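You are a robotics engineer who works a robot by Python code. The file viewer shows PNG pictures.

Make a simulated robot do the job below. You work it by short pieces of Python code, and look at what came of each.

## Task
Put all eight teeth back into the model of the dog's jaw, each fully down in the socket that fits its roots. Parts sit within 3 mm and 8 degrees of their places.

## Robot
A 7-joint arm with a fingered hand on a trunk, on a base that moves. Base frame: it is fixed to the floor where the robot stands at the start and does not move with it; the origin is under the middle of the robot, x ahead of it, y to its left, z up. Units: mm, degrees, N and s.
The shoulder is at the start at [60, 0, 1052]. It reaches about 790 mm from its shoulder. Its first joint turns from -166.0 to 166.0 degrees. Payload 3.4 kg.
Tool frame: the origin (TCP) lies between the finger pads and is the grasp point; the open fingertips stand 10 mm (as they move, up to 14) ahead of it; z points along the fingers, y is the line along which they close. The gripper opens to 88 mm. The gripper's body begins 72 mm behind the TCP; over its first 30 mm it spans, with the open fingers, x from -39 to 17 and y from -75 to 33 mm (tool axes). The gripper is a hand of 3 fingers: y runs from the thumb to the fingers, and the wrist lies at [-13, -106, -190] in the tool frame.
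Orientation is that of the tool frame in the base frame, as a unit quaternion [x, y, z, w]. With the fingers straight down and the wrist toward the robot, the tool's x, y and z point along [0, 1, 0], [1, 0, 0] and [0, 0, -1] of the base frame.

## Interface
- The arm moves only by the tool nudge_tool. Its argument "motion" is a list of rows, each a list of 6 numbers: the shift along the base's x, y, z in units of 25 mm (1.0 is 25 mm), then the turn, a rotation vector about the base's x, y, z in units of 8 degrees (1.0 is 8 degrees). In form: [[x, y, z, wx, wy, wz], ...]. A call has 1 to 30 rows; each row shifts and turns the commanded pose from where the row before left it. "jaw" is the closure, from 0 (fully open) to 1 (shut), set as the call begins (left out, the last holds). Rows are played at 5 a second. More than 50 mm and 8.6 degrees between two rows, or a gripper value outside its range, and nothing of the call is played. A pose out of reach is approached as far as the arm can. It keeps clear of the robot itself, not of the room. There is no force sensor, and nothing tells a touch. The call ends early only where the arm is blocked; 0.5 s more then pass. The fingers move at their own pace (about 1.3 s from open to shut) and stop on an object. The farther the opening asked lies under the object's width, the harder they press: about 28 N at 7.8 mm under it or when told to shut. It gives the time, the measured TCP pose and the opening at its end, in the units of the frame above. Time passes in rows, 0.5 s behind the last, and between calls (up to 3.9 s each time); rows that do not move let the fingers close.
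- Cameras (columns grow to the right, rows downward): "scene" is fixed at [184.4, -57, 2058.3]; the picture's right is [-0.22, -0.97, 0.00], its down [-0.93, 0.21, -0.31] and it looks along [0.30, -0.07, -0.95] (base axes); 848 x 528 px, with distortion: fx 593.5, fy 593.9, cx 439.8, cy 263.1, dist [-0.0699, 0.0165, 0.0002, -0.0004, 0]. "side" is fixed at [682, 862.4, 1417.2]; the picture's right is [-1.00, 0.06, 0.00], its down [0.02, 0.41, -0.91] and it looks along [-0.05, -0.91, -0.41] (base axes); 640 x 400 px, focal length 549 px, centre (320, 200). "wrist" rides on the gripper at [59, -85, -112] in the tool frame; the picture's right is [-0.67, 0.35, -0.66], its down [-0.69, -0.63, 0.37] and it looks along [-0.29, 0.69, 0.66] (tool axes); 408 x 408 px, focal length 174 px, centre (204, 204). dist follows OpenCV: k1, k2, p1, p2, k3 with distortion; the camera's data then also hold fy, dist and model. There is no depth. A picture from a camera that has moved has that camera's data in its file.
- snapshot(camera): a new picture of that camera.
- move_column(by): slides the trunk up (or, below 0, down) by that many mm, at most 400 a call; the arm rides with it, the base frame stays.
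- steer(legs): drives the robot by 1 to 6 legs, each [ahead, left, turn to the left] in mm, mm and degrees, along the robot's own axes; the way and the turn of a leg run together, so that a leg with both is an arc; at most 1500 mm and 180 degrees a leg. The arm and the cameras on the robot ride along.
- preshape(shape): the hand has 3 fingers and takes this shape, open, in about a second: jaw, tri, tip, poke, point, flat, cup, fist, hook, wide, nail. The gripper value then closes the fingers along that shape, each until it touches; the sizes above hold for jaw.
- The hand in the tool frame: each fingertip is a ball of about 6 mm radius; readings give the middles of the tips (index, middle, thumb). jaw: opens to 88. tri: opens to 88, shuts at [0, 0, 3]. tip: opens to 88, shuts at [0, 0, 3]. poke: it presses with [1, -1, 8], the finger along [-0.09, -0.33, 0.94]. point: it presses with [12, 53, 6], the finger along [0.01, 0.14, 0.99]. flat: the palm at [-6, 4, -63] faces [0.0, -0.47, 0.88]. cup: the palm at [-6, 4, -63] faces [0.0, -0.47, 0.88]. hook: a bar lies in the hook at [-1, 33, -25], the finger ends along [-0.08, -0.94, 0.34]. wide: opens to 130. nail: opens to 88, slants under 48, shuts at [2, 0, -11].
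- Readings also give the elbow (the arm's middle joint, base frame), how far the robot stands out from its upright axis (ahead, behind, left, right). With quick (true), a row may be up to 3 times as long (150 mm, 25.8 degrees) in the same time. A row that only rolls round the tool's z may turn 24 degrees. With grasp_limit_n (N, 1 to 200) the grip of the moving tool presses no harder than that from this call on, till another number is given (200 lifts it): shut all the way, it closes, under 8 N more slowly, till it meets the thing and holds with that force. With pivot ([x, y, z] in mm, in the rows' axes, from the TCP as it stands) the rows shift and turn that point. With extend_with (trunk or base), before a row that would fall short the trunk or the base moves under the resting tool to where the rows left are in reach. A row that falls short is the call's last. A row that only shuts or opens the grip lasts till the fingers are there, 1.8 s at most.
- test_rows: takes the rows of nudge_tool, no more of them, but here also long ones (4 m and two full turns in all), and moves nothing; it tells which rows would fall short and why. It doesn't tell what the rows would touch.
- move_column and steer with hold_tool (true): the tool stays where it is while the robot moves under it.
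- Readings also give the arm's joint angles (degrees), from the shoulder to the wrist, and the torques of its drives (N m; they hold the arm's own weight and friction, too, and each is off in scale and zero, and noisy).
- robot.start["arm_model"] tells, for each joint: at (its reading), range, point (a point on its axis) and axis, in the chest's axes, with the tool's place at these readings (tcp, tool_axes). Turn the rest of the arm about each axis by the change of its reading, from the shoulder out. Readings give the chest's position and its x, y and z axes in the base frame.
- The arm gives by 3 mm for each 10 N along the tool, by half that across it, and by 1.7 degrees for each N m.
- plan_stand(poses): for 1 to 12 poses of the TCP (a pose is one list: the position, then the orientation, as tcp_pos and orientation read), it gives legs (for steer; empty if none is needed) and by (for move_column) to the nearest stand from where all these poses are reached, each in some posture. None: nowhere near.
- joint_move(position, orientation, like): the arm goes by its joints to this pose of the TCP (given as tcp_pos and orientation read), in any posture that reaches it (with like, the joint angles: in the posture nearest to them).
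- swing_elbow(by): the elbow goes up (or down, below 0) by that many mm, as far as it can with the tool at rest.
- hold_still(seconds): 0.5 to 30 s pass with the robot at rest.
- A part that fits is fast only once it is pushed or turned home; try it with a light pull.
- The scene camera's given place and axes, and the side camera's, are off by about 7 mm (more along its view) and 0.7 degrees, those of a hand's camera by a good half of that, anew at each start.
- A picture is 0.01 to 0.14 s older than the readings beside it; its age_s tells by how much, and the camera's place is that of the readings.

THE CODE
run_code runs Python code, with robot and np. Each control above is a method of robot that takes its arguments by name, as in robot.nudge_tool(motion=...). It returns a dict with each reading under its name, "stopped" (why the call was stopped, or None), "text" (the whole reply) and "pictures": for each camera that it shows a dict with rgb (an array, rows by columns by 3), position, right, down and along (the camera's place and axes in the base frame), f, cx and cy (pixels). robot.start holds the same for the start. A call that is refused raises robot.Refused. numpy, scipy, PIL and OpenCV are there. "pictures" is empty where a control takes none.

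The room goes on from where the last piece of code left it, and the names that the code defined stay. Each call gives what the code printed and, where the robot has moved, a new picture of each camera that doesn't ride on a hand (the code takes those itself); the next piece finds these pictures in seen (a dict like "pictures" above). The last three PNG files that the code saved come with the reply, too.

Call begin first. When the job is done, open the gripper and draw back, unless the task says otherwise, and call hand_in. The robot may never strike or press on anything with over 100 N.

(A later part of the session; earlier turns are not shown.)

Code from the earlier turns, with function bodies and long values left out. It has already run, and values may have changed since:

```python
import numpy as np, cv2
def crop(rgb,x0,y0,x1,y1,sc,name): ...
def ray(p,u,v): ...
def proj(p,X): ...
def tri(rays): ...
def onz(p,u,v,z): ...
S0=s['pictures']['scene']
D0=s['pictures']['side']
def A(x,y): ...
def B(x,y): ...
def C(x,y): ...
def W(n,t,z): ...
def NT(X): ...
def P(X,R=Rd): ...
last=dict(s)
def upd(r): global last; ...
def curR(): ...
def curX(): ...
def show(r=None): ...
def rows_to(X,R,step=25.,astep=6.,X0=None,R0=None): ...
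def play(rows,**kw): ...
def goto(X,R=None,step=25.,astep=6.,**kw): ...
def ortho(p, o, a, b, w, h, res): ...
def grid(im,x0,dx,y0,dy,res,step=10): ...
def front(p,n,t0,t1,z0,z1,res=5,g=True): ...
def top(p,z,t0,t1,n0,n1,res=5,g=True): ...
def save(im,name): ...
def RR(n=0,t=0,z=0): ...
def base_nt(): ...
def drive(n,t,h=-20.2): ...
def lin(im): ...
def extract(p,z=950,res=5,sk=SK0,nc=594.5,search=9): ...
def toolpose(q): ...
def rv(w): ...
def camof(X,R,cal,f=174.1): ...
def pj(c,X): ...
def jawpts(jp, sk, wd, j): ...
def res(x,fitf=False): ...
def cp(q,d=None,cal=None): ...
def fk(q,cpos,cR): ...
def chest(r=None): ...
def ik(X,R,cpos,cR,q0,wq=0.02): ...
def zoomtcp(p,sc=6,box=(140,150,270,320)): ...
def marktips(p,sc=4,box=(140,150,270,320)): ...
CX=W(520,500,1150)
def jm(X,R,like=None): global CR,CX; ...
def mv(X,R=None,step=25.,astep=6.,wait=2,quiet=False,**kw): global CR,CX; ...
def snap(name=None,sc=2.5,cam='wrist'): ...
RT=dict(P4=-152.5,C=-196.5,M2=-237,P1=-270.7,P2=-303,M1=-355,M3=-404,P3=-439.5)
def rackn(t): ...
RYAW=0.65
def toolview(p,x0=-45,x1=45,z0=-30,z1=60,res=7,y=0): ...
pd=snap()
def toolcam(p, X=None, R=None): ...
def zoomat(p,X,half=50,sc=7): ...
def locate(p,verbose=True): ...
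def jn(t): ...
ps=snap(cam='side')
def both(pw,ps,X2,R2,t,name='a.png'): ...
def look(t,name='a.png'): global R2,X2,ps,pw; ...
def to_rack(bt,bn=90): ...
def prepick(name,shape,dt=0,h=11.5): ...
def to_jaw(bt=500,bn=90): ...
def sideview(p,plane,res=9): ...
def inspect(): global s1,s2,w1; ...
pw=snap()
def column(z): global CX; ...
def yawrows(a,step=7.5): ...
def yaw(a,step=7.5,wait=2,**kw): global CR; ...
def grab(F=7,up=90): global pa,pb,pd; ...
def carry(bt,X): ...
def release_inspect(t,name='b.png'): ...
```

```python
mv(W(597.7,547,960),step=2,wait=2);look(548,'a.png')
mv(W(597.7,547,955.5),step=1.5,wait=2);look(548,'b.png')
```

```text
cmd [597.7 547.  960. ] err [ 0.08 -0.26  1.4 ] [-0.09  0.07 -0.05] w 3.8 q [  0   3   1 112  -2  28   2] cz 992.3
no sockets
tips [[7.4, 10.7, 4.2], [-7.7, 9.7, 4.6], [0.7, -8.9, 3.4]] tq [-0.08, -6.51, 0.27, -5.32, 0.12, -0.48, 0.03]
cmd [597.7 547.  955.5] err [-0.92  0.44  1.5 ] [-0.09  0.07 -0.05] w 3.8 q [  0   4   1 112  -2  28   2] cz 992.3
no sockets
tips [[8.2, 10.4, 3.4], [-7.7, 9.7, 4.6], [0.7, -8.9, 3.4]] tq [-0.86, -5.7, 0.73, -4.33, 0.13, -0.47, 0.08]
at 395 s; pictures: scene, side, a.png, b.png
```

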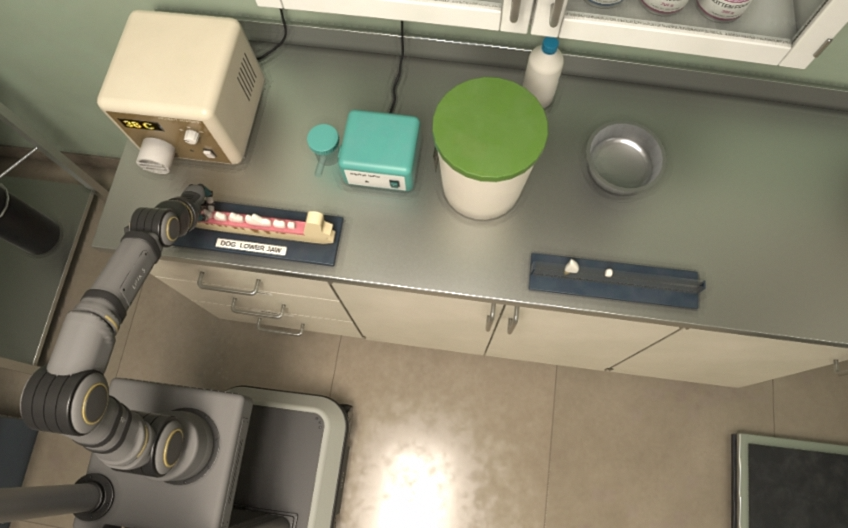

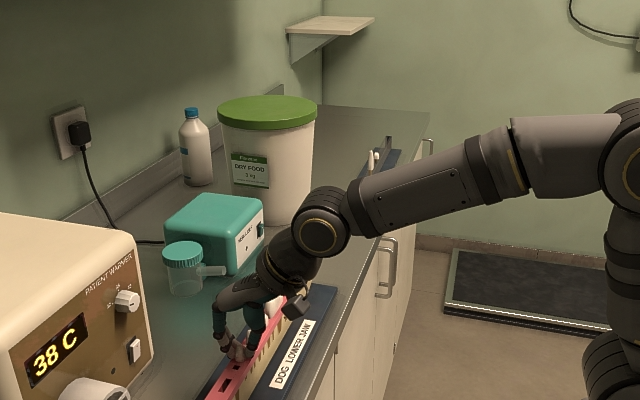

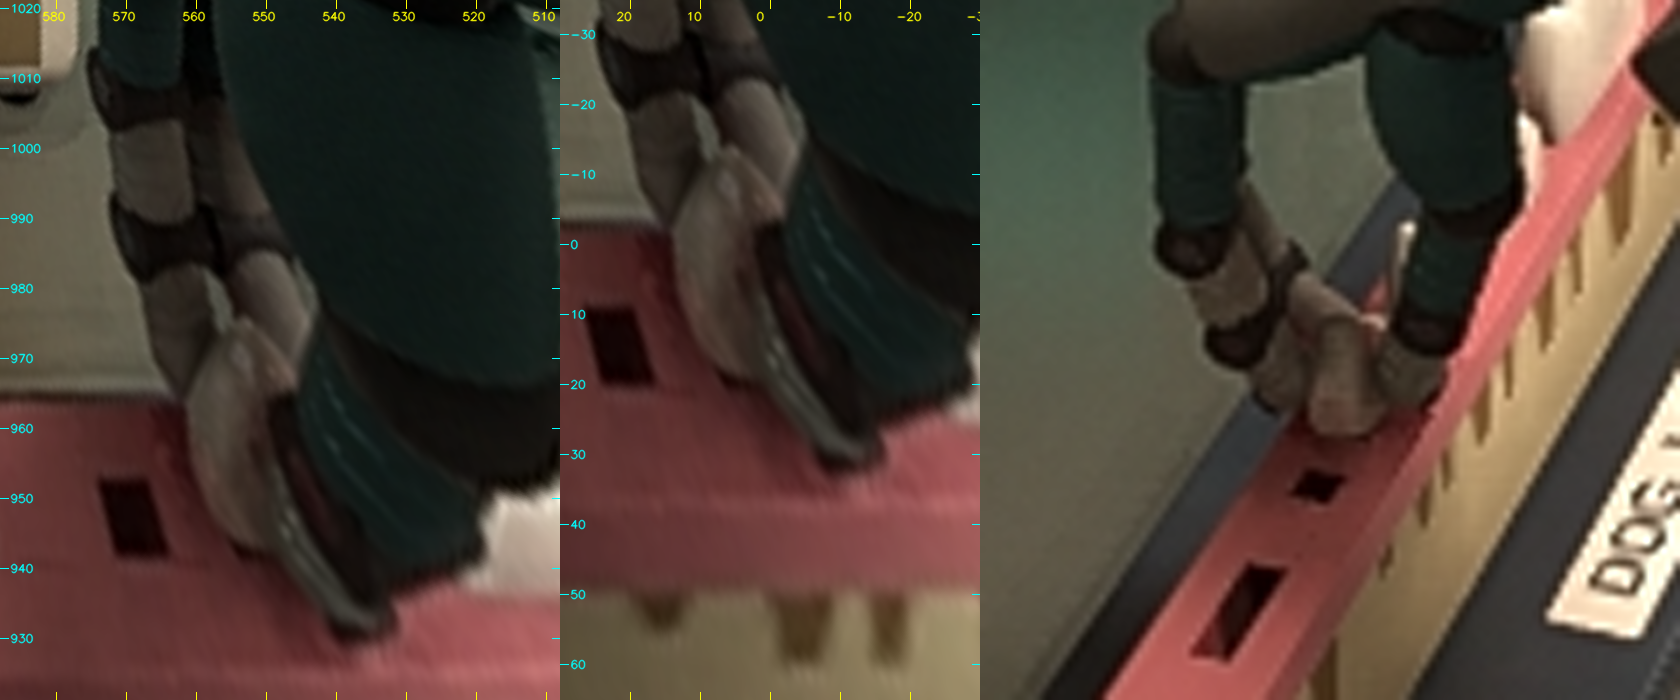

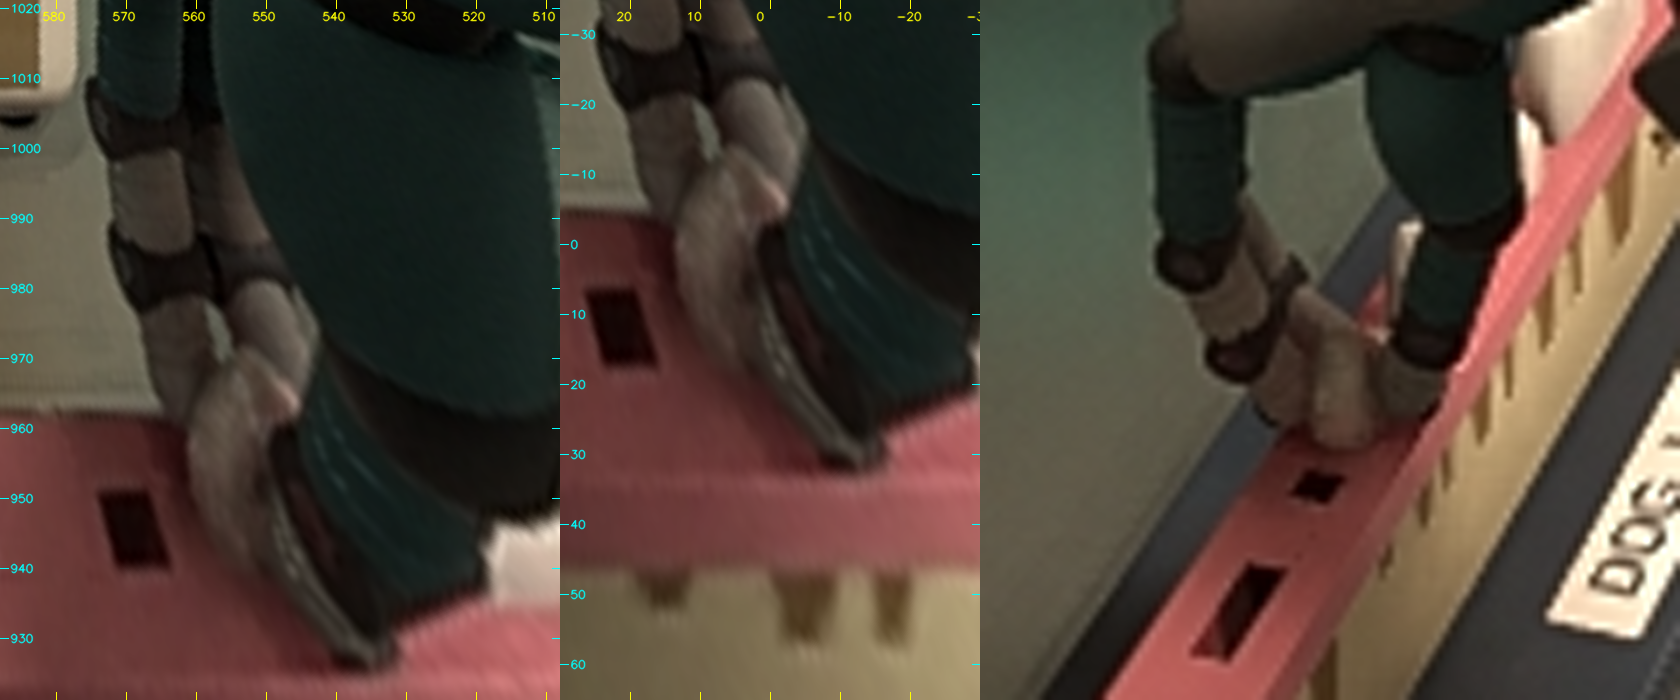

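```python
mv(W(597.7,547,956.5),step=1.5,wait=0,quiet=True)
release_inspect(540)
to_rack(-270)
pa=prepick('P1','tip',h=10)
save(np.hstack([toolview(pa),marktips(pa,5)[:630]]),'a.png')
```

```text
socks [1] corr [-0.01 -0.35 -0.07] [-0.01  0.    0.01] rms 0.23 true [ 626.4   530.25 1014.57] true-cmd [ 1.4   0.25 -0.43] [-0.02  0.04  0.  ]
tips [[6.9, 23.3, 2.3], [-6.5, 22.6, 3.0], [-1.0, -24.2, 2.3]] tq [-0.4, -7.6, 0.29, -5.09, 0.03, -0.54, 0.08]
base (array([  89.59, -265.5 ]), -19.2)
cmd [ 588.  -271.4  938.5] err [ 0.57 -1.02 -0.5 ] [-0.2  -0.28 -0.08] w 34.4 q [  4   3   0 117   5  23  -8] cz 992.9
at 414 s; pictures: scene, side, b.png, a.png
```

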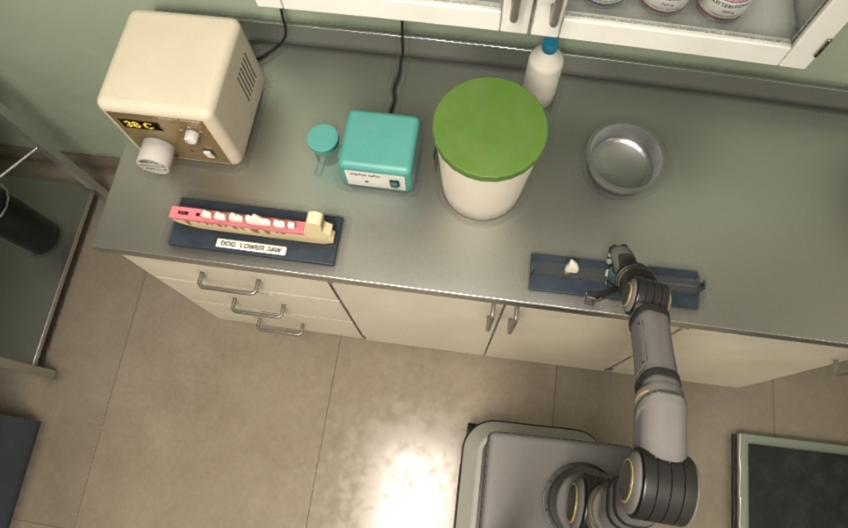

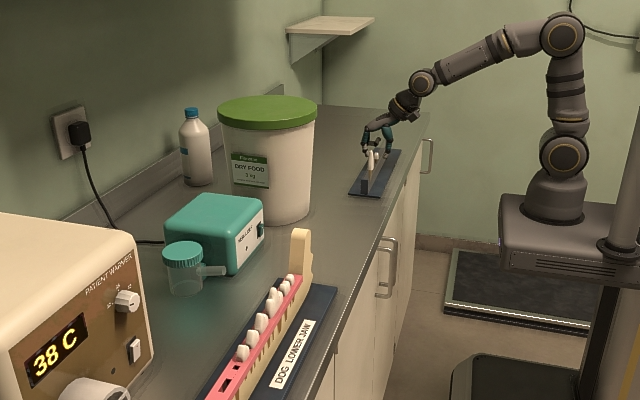

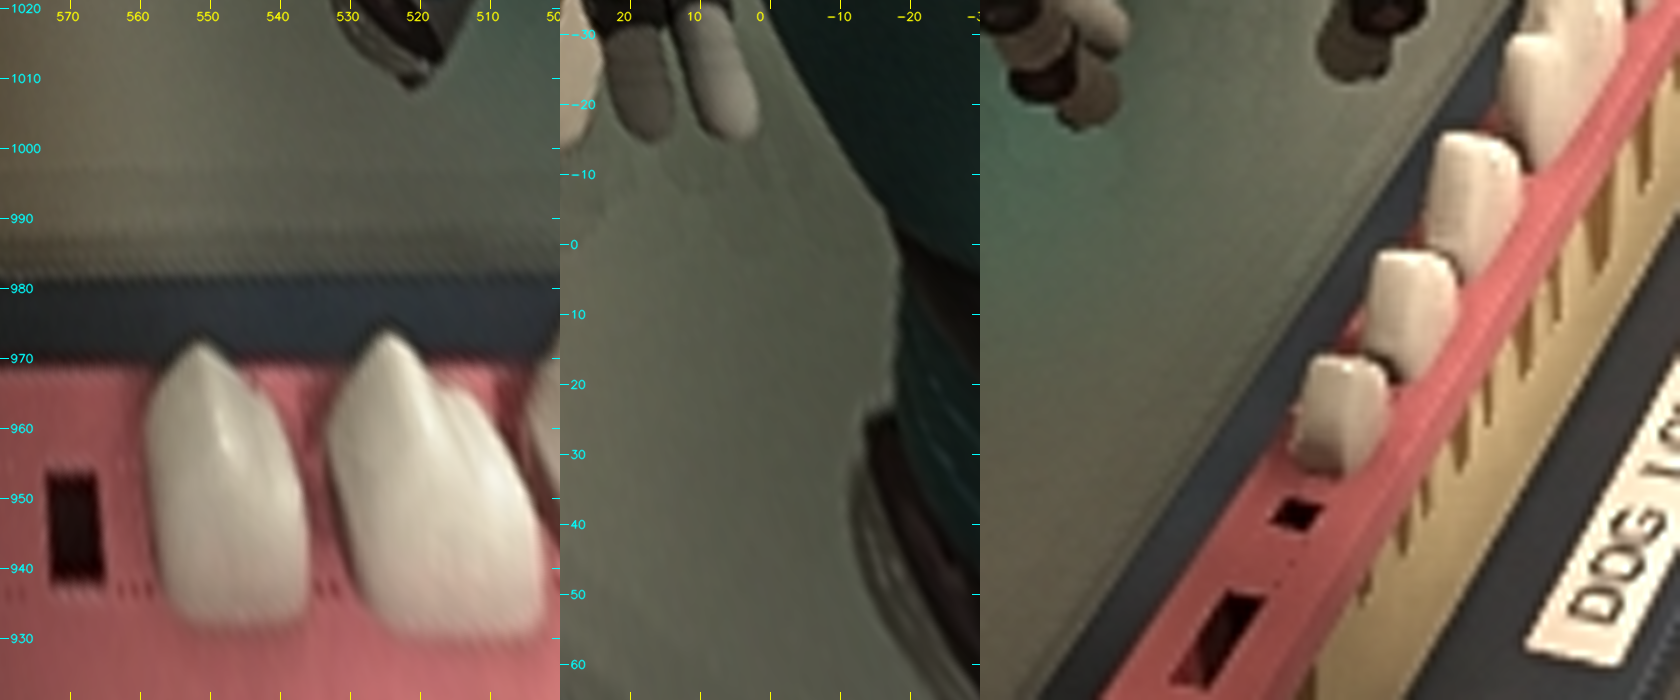

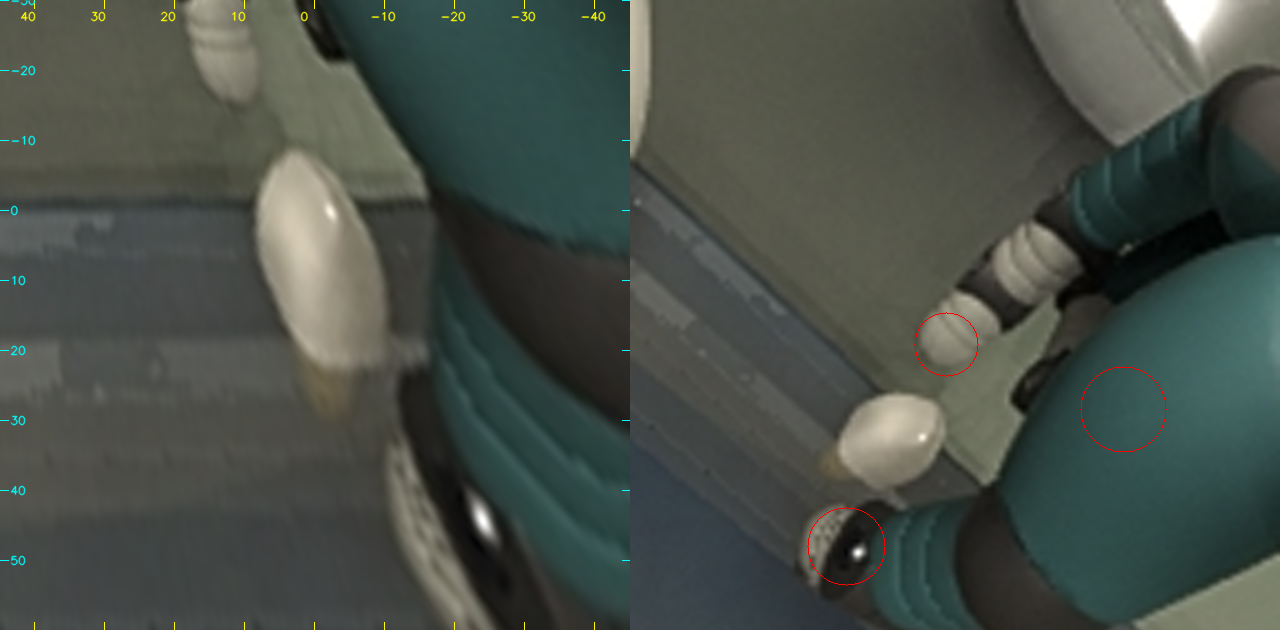

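```python
mv(CX+W(-0.6,0,0.2),wait=1)
grab(6,100)
carry(540,W(598.3,569.3,1045));print(last['clock'])
mv(W(598.3,569.3,983),step=12,wait=3);look(569,'b.png')
```

```text
cmd [ 587.4 -271.4  938.7] err [ 0.88 -0.81 -0.9 ] [-0.13 -0.19 -0.08] w 34.4 q [  4   3   0 117   5  23  -8] cz 992.9
cmd [ 587.4 -271.4  938.7] err [ 0.91 -0.91 -0.7 ] [-0.13 -0.19 -0.08] w 5.8 q [  4   3   0 117   5  23  -8] cz 992.9
[[0.4, 10.4, 4.3], [-6.5, -3.3, -46.1], [0.4, -9.6, 3.0]] 5.8 417.0
[[0.4, 10.4, 4.3], [-7.5, -1.3, -50.5], [1.1, -10.4, 3.1]] 6.1 419.3
base (array([ 85.63, 527.19]), -18.9)
426.1
cmd [598.3 569.3 983. ] err [-0.81  0.24  0.4 ] [-0.09  0.07 -0.05] w 4.9 q [  2   2   5 108  -6  33   8] cz 992.3
socks [1] corr [0.57 0.18 0.03] [ 0. -0.  0.] rms 0.24 true [598.77 570.01 983.72] true-cmd [0.47 0.71 0.72] [-0.13  0.06 -0.05]
tips [[-0.2, 10.2, 4.1], [-7.5, -1.3, -50.5], [-1.0, -10.7, 2.8]] tq [-0.09, -6.32, 0.15, -5.34, 0.05, -0.41, -0.01]
at 428 s; pictures: scene, side, a.png, b.png
```

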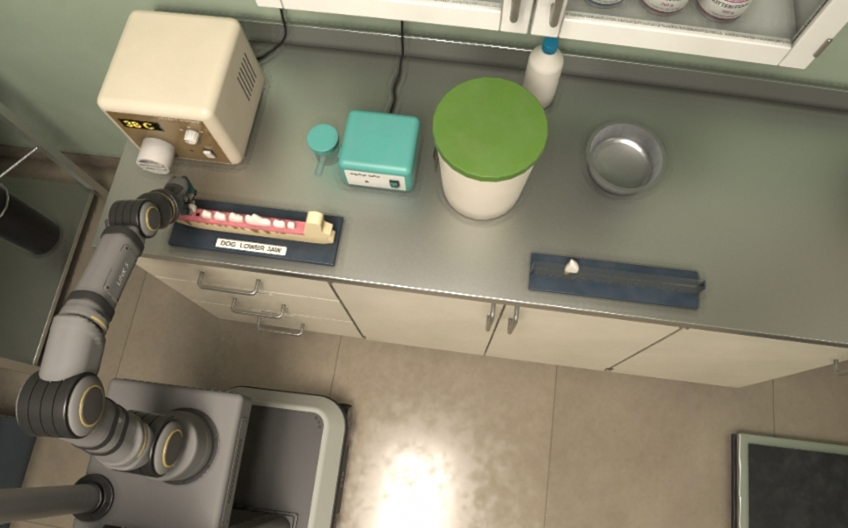

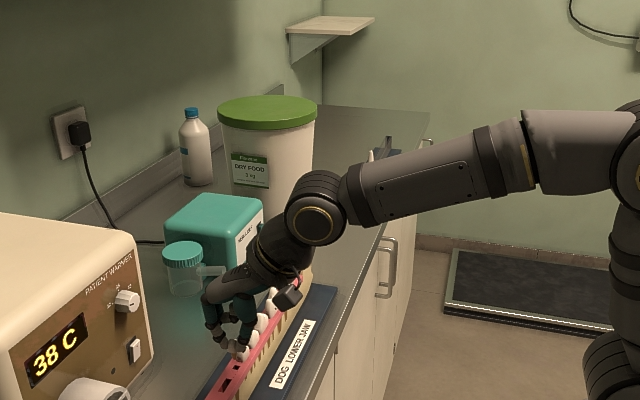

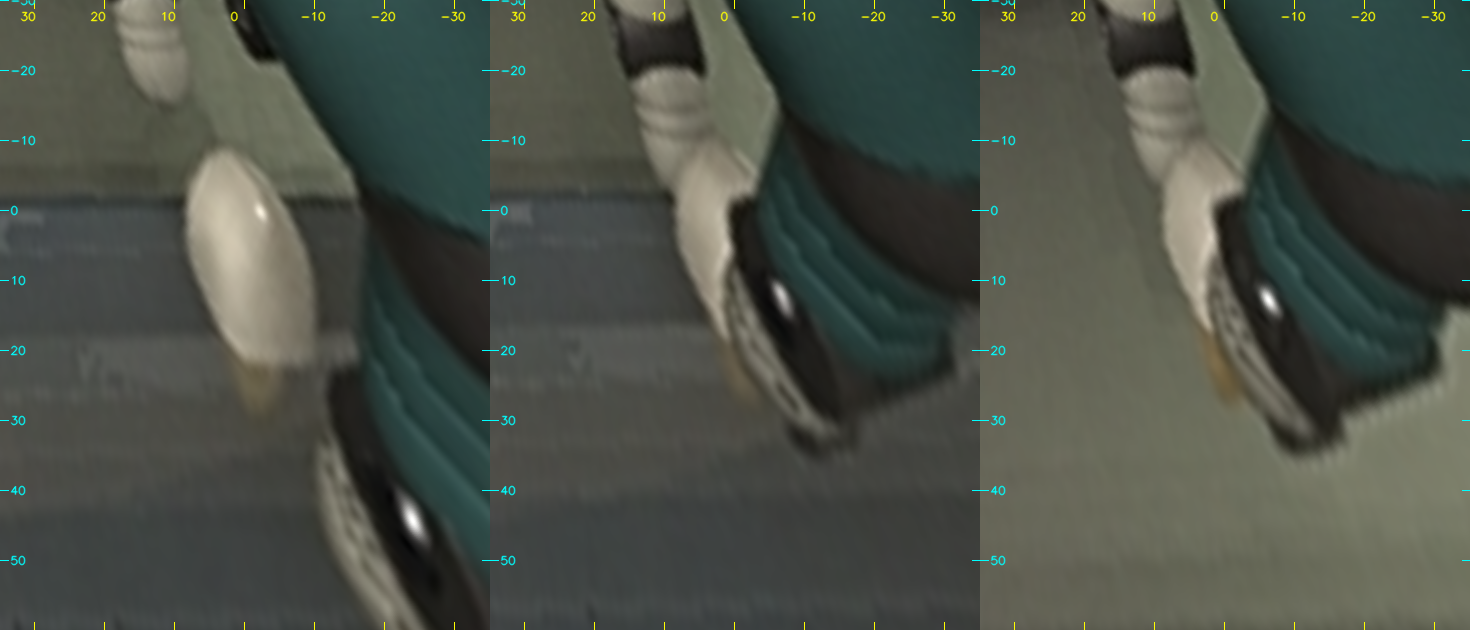

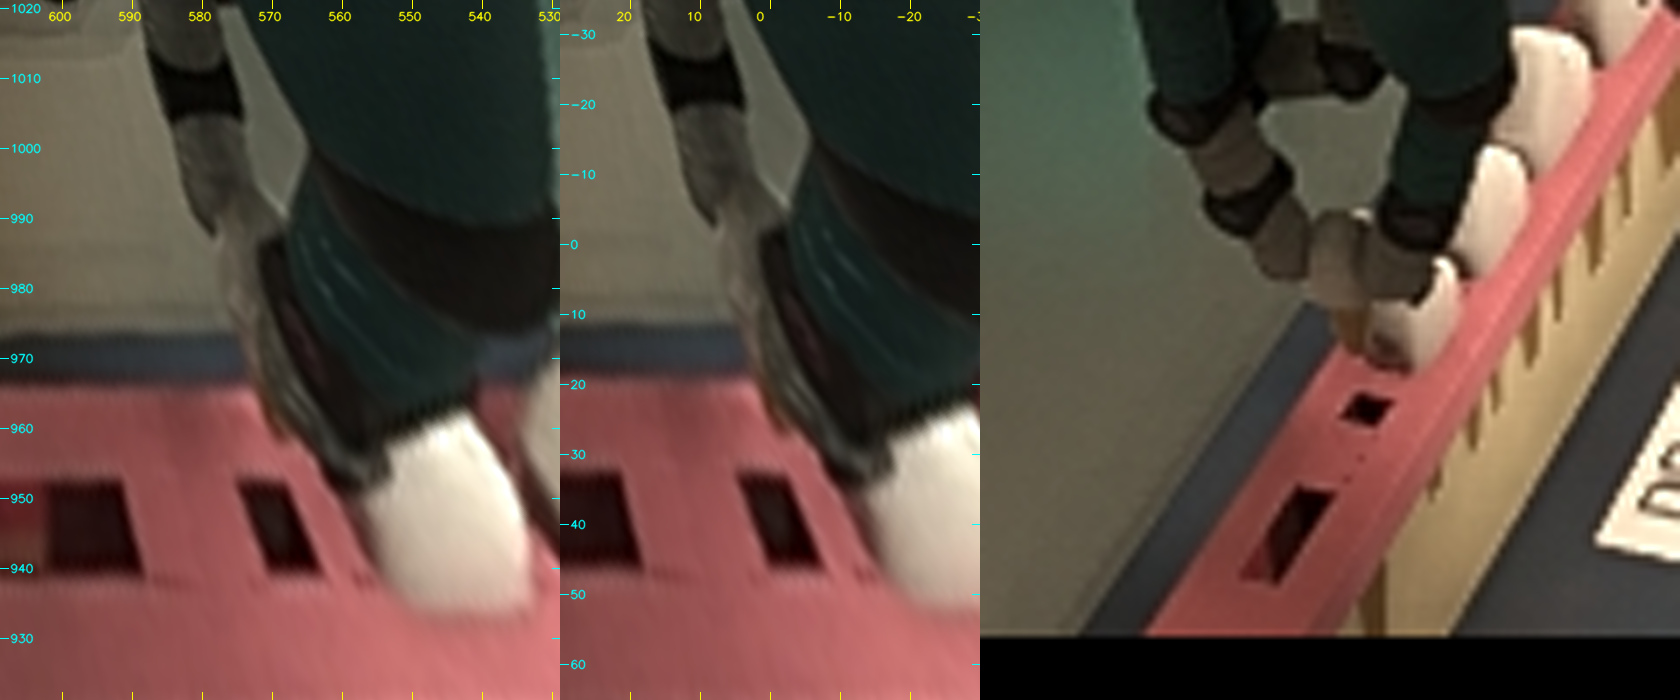

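```python
def bright(im,g=1.7):return np.clip(im.astype(float)*g,0,255).astype(np.uint8)
save(np.hstack([bright(toolview(pd,-15,15,-18,38,14),1.1),bright(toolview(pw,-15,15,-18,38,14),2.0),bright(zoomat(ps,W(598,569,972),28,14))]),'a.png')
```

```text
at 428 s; pictures: a.png
```

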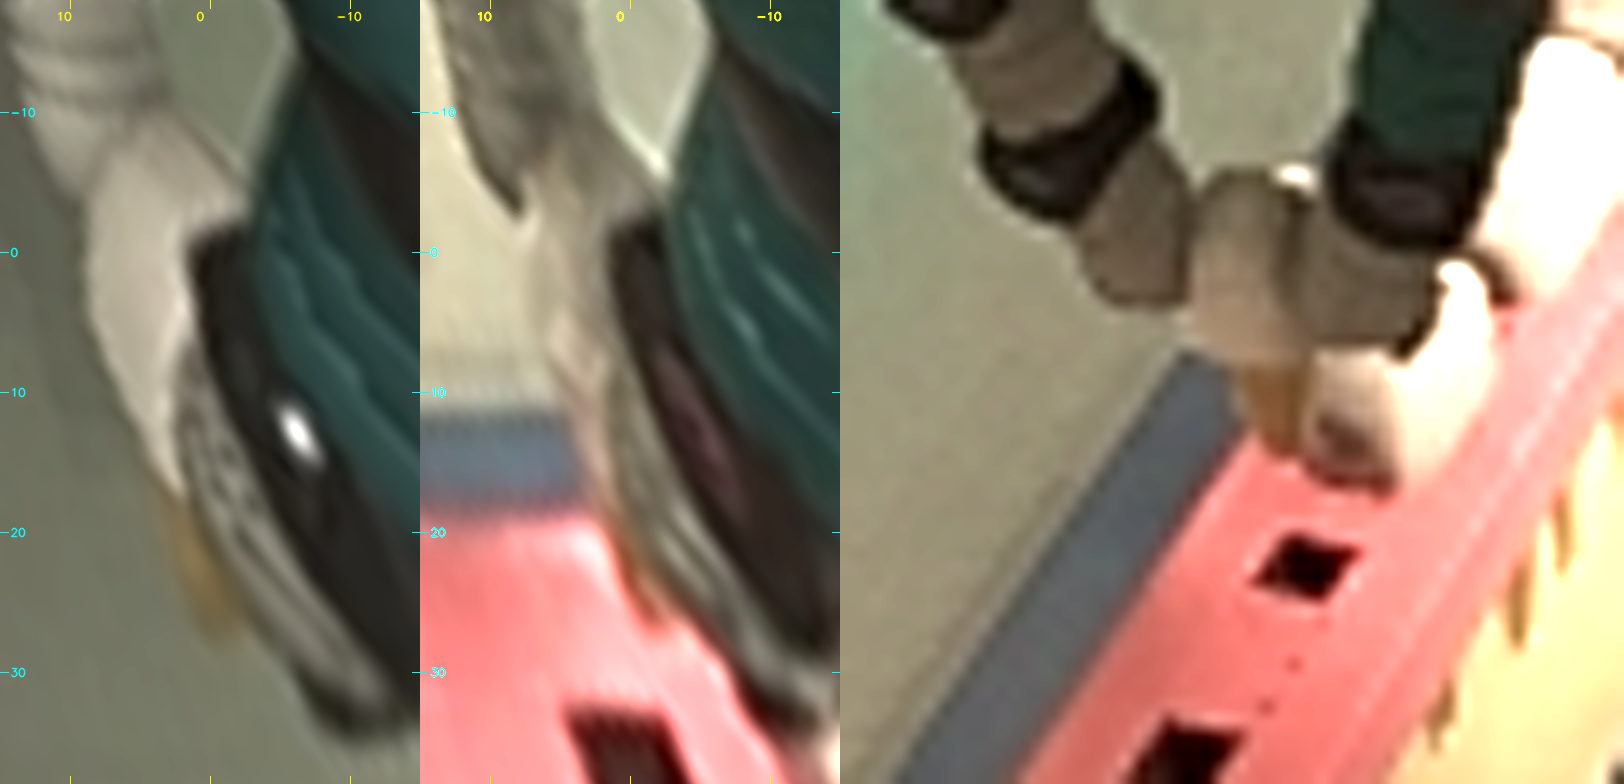

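```python
mv(W(596.8,570.9,974),step=4,wait=1);look(569,'b.png')
save(np.hstack([bright(toolview(pw,-15,15,-18,38,14),2.0),bright(zoomat(ps,W(598,569,972),28,14))]),'a.png')
```

```text
cmd [596.8 570.9 974. ] err [ 1.81 -0.94  0.7 ] [-0.09  0.07 -0.05] w 4.9 q [  2   3   6 110  -6  31   9] cz 992.3
no sockets
tips [[-0.2, 10.2, 4.1], [-7.5, -1.3, -50.5], [-1.0, -10.7, 2.8]] tq [-0.79, -7.22, 0.5, -4.96, -0.08, -0.55, 0.07]
at 429 s; pictures: scene, side, b.png, a.png
```

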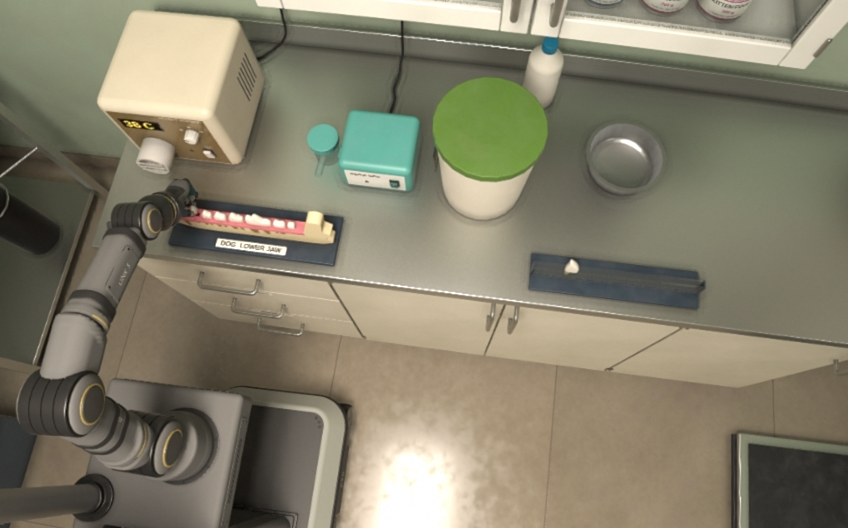

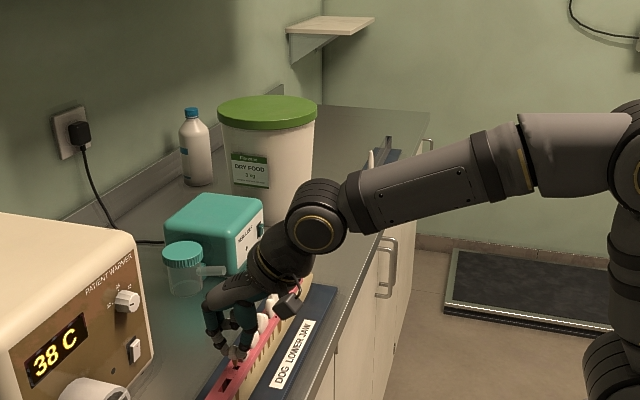

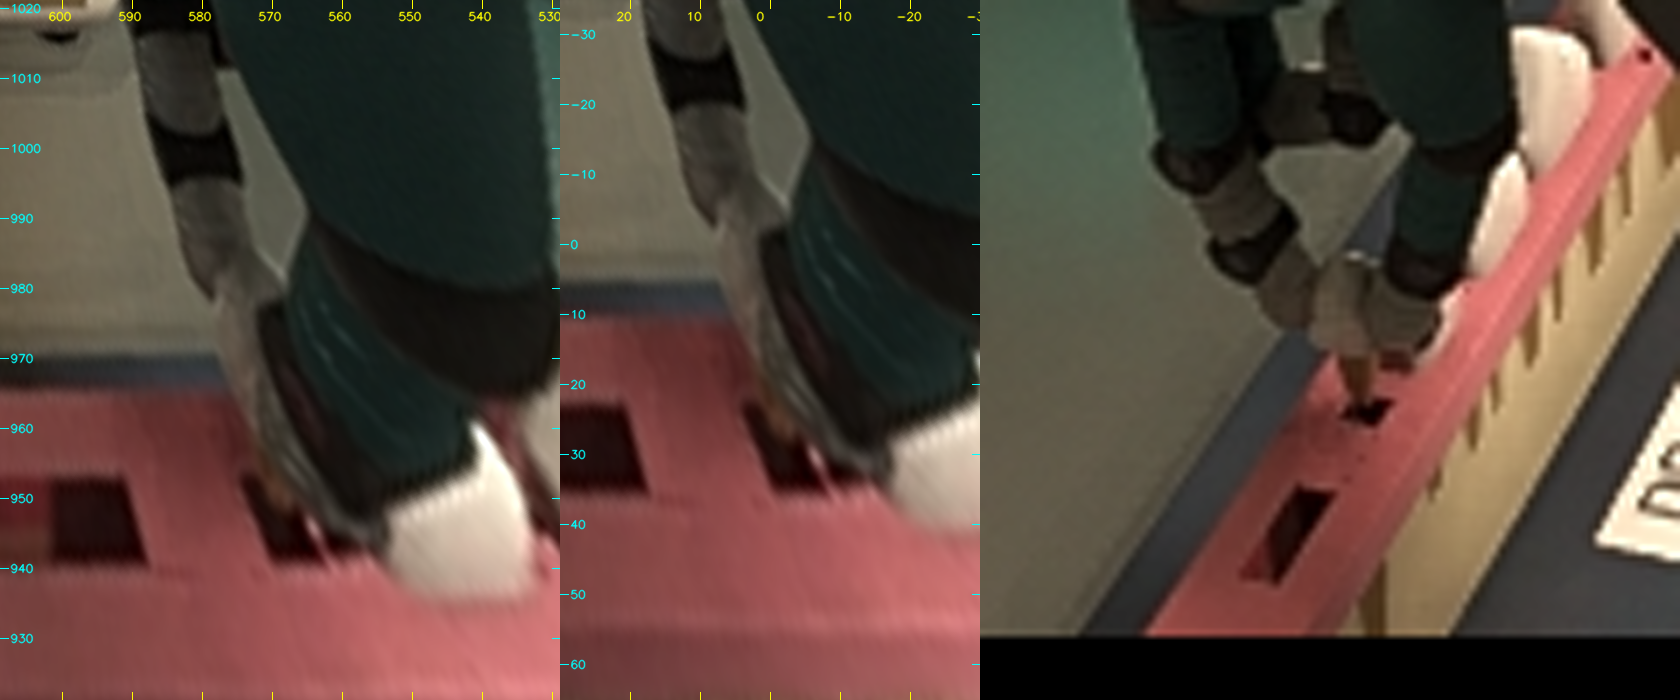

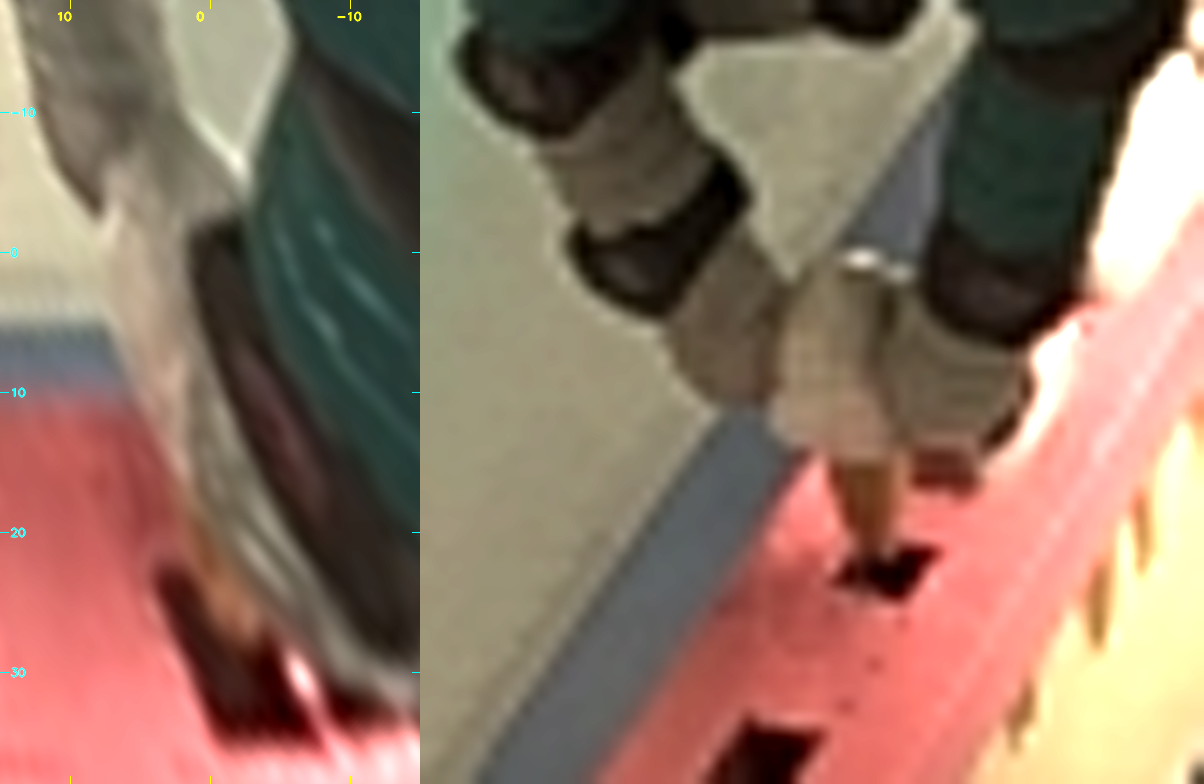

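```python
mv(W(596.0,571.3,964),step=2.5,wait=1);look(569,'b.png')
save(np.hstack([bright(toolview(pw,-15,15,-18,38,14),2.0),bright(zoomat(ps,W(598,569,972),28,14))]),'a.png')
```

```text
cmd [596.  571.3 964. ] err [1.52 0.17 0.6 ] [-0.09  0.07 -0.05] w 4.9 q [  2   3   6 111  -7  29  10] cz 992.3
no sockets
tips [[-0.2, 10.2, 4.1], [-7.5, -1.3, -50.5], [-1.0, -10.7, 2.8]] tq [-0.77, -7.28, 0.48, -4.79, -0.09, -0.5, 0.07]
at 430 s; pictures: scene, side, b.png, a.png
```

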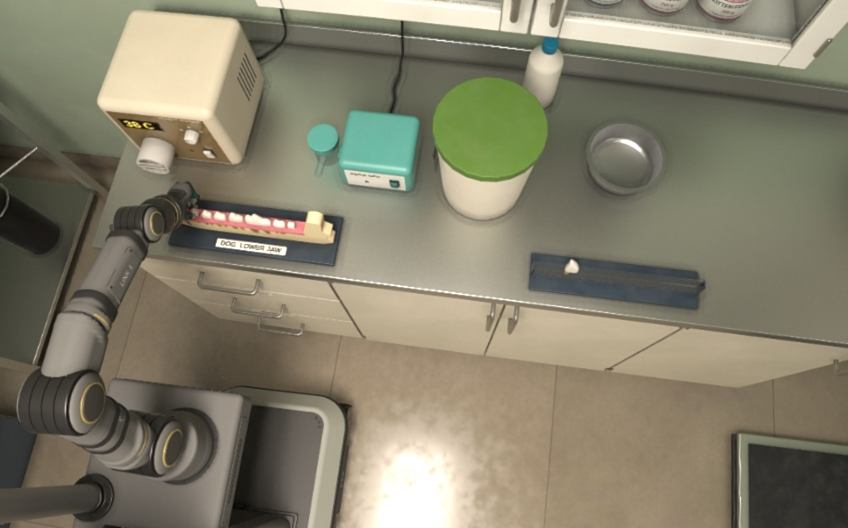

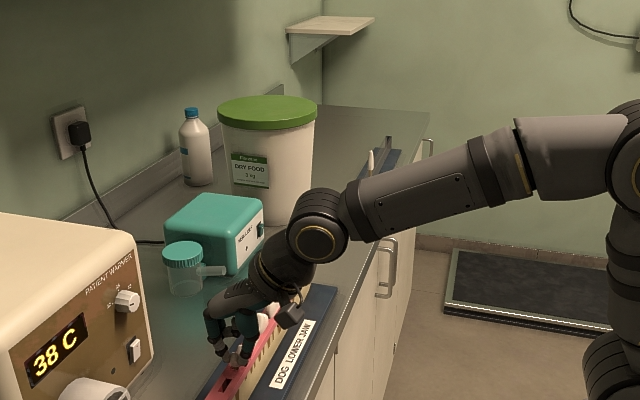

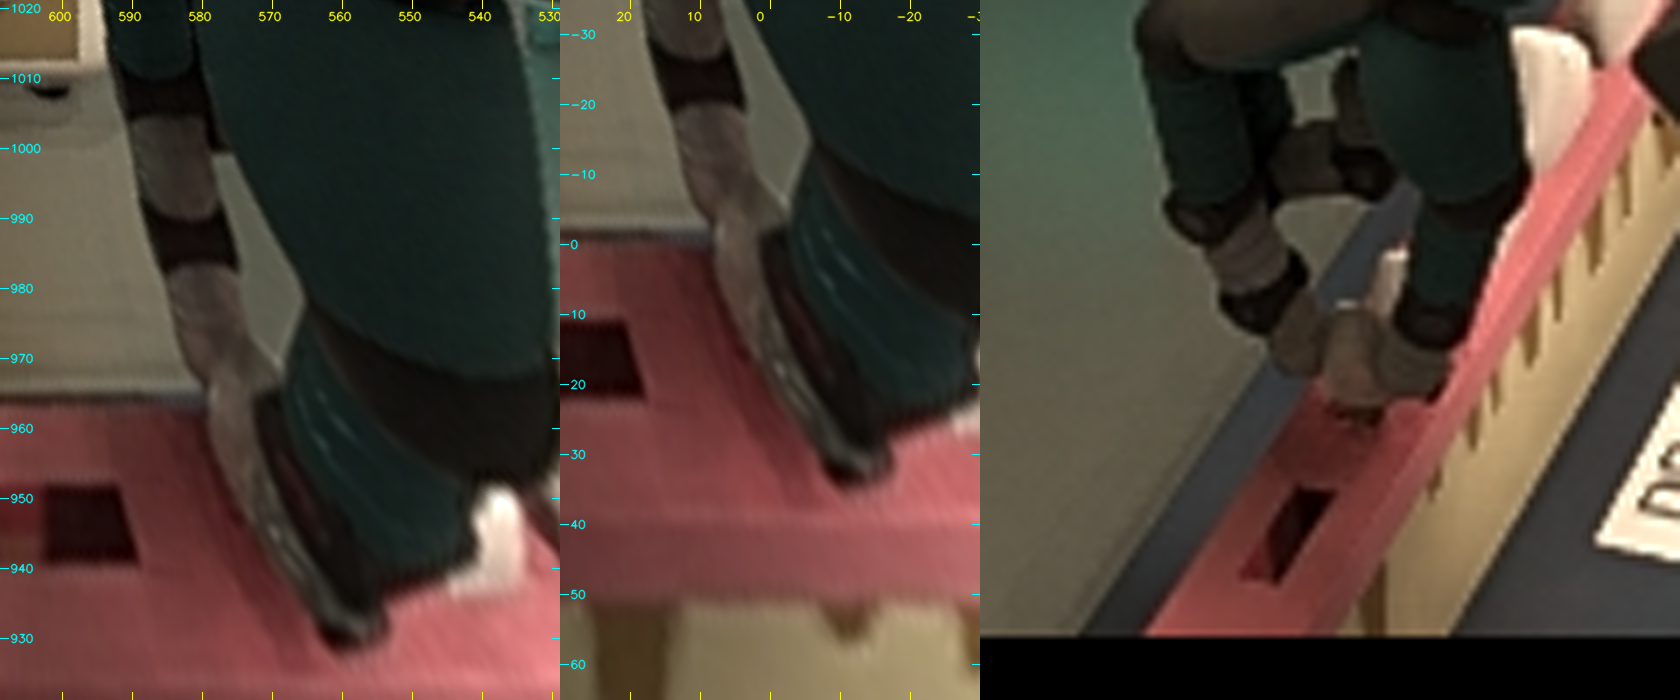

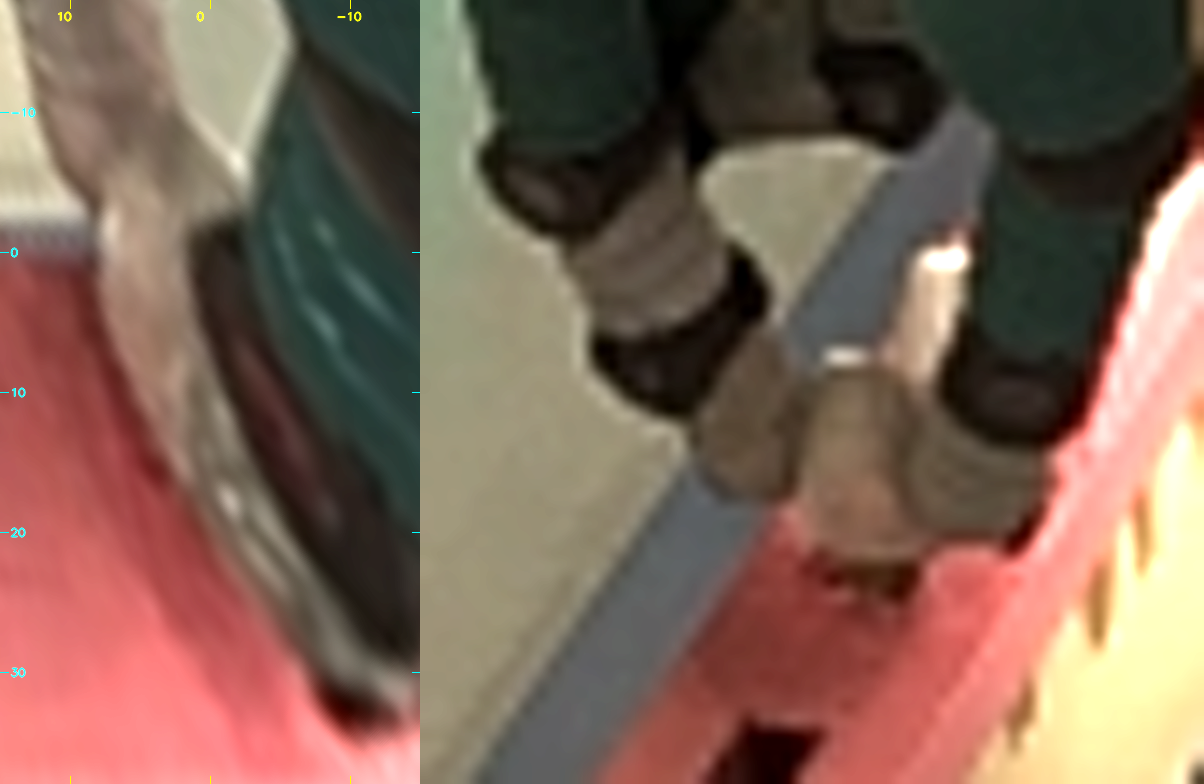

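```python
mv(W(596.2,571.0,956),step=2,wait=2);look(569,'a.png')
release_inspect(565)
```

```text
cmd [596.2 571.  956. ] err [ 0.68 -0.08  0.6 ] [-0.09  0.07 -0.05] w 4.9 q [  2   4   5 112  -7  28  10] cz 992.3
no sockets
tips [[-0.2, 10.2, 4.1], [-7.5, -1.3, -50.5], [-1.0, -10.7, 2.8]] tq [-0.5, -6.61, 0.48, -4.48, 0.04, -0.38, 0.02]
no sockets
tips [[-0.8, 23.0, 2.8], [-8.5, -3.8, -39.9], [0.2, -24.2, 2.2]] tq [-0.23, -7.94, 0.23, -4.92, 0.04, -0.54, 0.06]
at 438 s; pictures: scene, side, a.png, b.png
```

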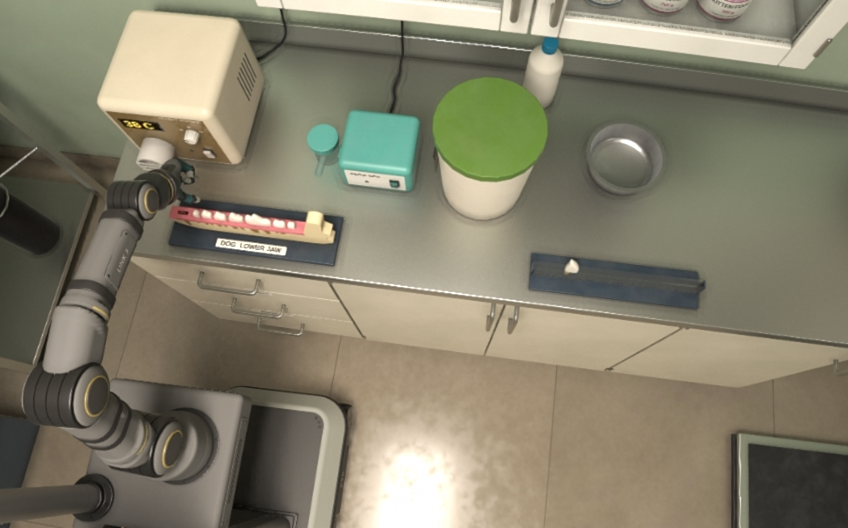

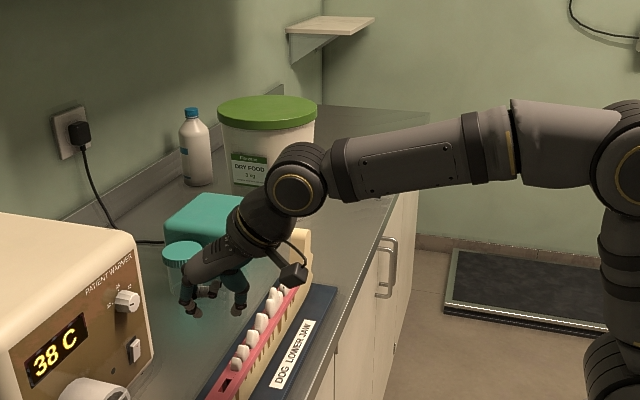

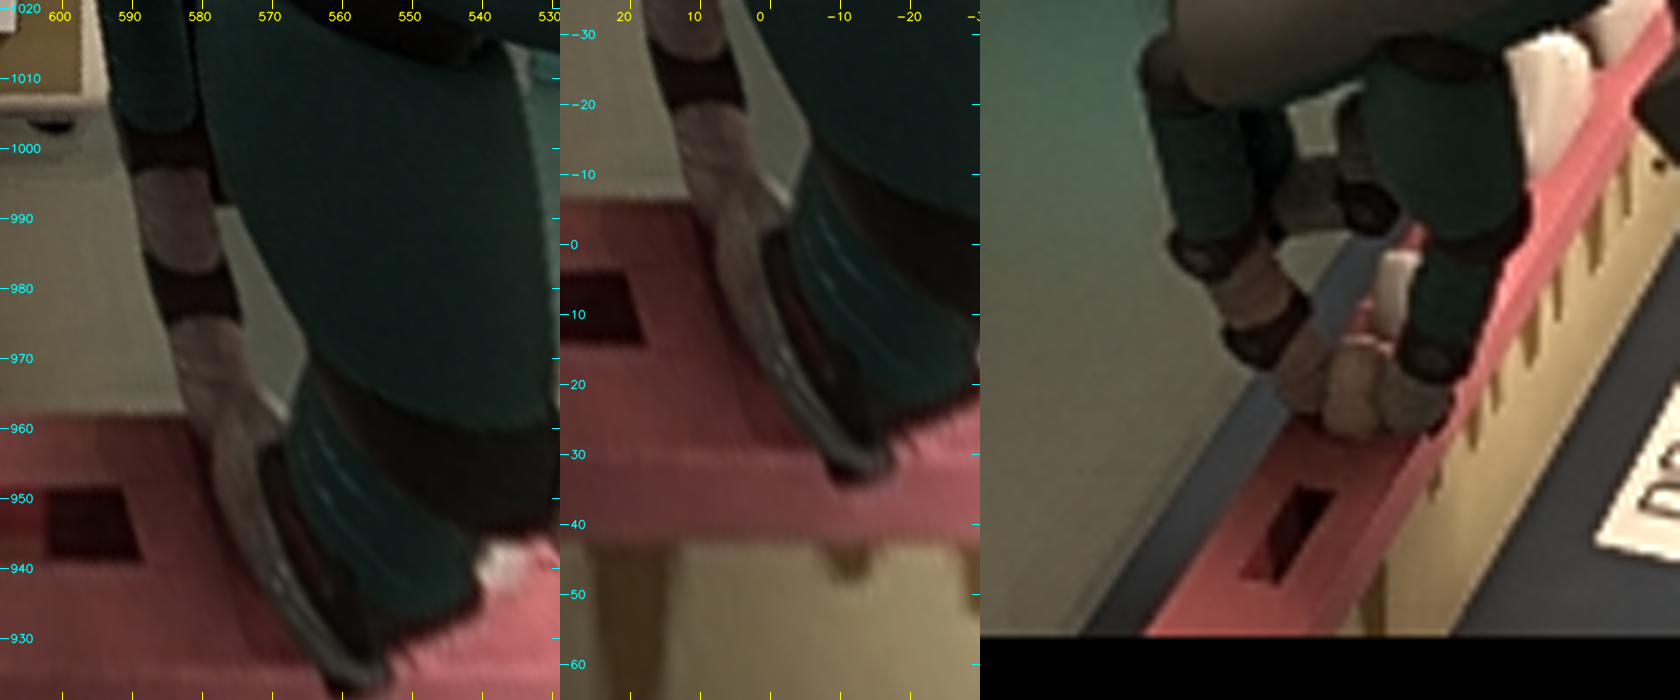

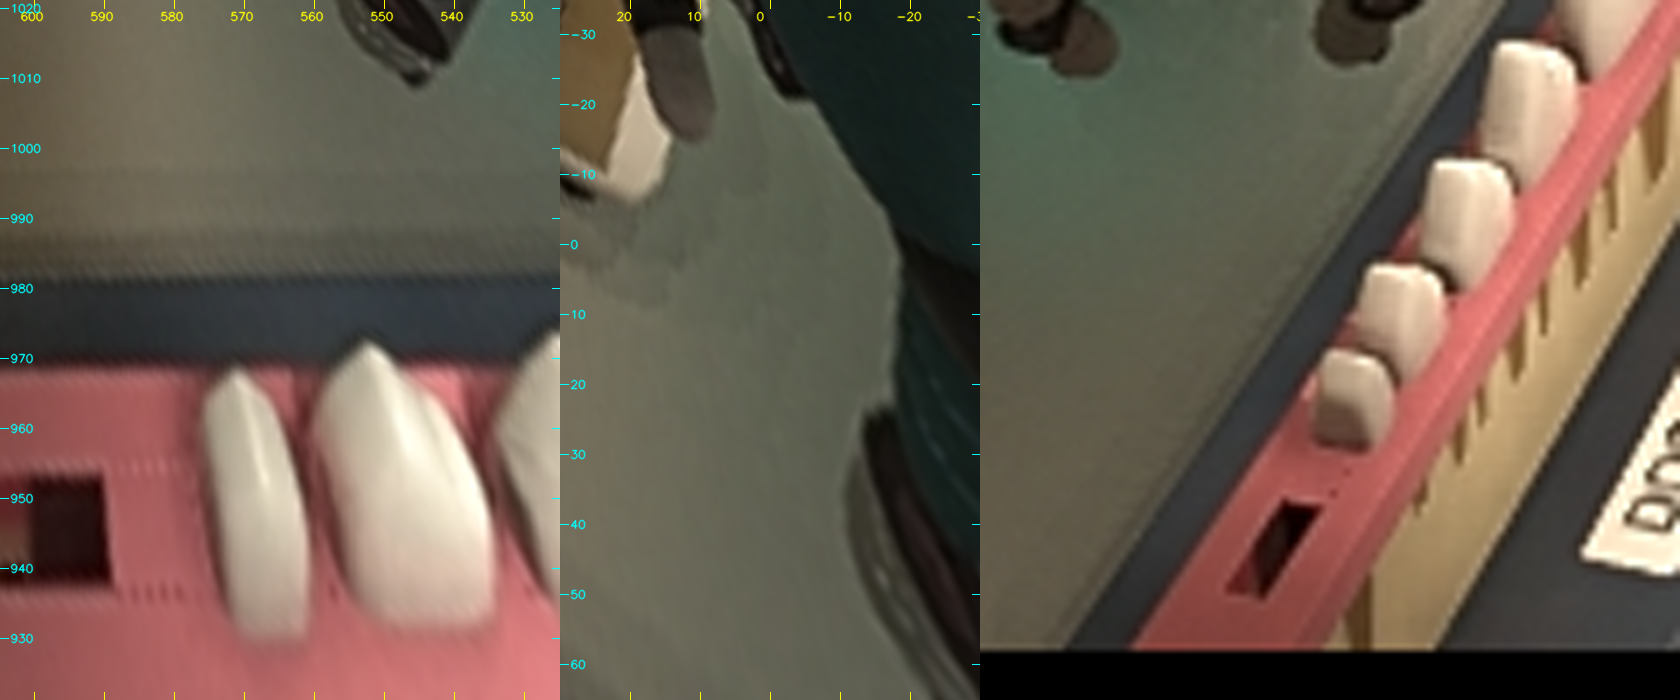

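```python
Xl,e=tri([ray(S0,490,128),ray(D0,268,105)]);print('lid',NT(Xl),e,np.linalg.norm(onz(S0,547,130,Xl[2])-Xl))
to_rack(-375,168)
column(1108);show()
upd(robot.preshape(shape='tri'))
t=RT['C'];n=rackn(t)
jm(W(n,t-15,1050),RR(z=RYAW),like=[-20,0,0,120,0,20,20]);show()
tr=robot.test_rows(motion=yawrows(180));print(tr['text'])
q=np.array(last['joint angles'])
for a in range(0,181,30):
    q,e=ik(CX,RR(z=a),*chest(),q)
q,e=ik(W(n,t,940),RR(z=180),*chest(),q);print(q.round(0),round(e,1),NT(fk(q,*chest())[2][[3,5,6]]).round(0).tolist())
```

```text
lid [ 768.26   -6.96 1124.92] [np.float64(5.414935398995426), np.float64(5.414935398995474)] 103.32920615467988
base (array([ 171.69, -369.33]), -19.2)
t=445.6 ntz [ 601.76 -340.13 1215.2 ] rot vs Rd [-0.19  0.13 -0.16] w 34.9 base [33.7, -405.4, -19.2] q [1.5, -16.8, 2.7, 106.2, -1.2, 53.8, 3.1]
t=449.1 ntz [ 587.7  -212.43 1050.1 ] rot vs Rd [-0.13 -0.19  0.5 ] w 81.3 base [33.7, -405.4, -19.2] q [-10.6, -6.6, 16.7, 127.4, -31.7, 29.4, 52.3]
every row is in reach
fingertips at the last pose, as now bent (base frame): [[432.0, -392.0, 1046.0], [433.0, -377.0, 1047.0], [526.0, -418.0, 1049.0]]
[ -19.   47.    2.   74.   12.   94. -161.] 0.0 [[430.0, -291.0, 1261.0], [693.0, -184.0, 1130.0], [651.0, -184.0, 1074.0]]
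at 449 s; pictures: scene, side
```

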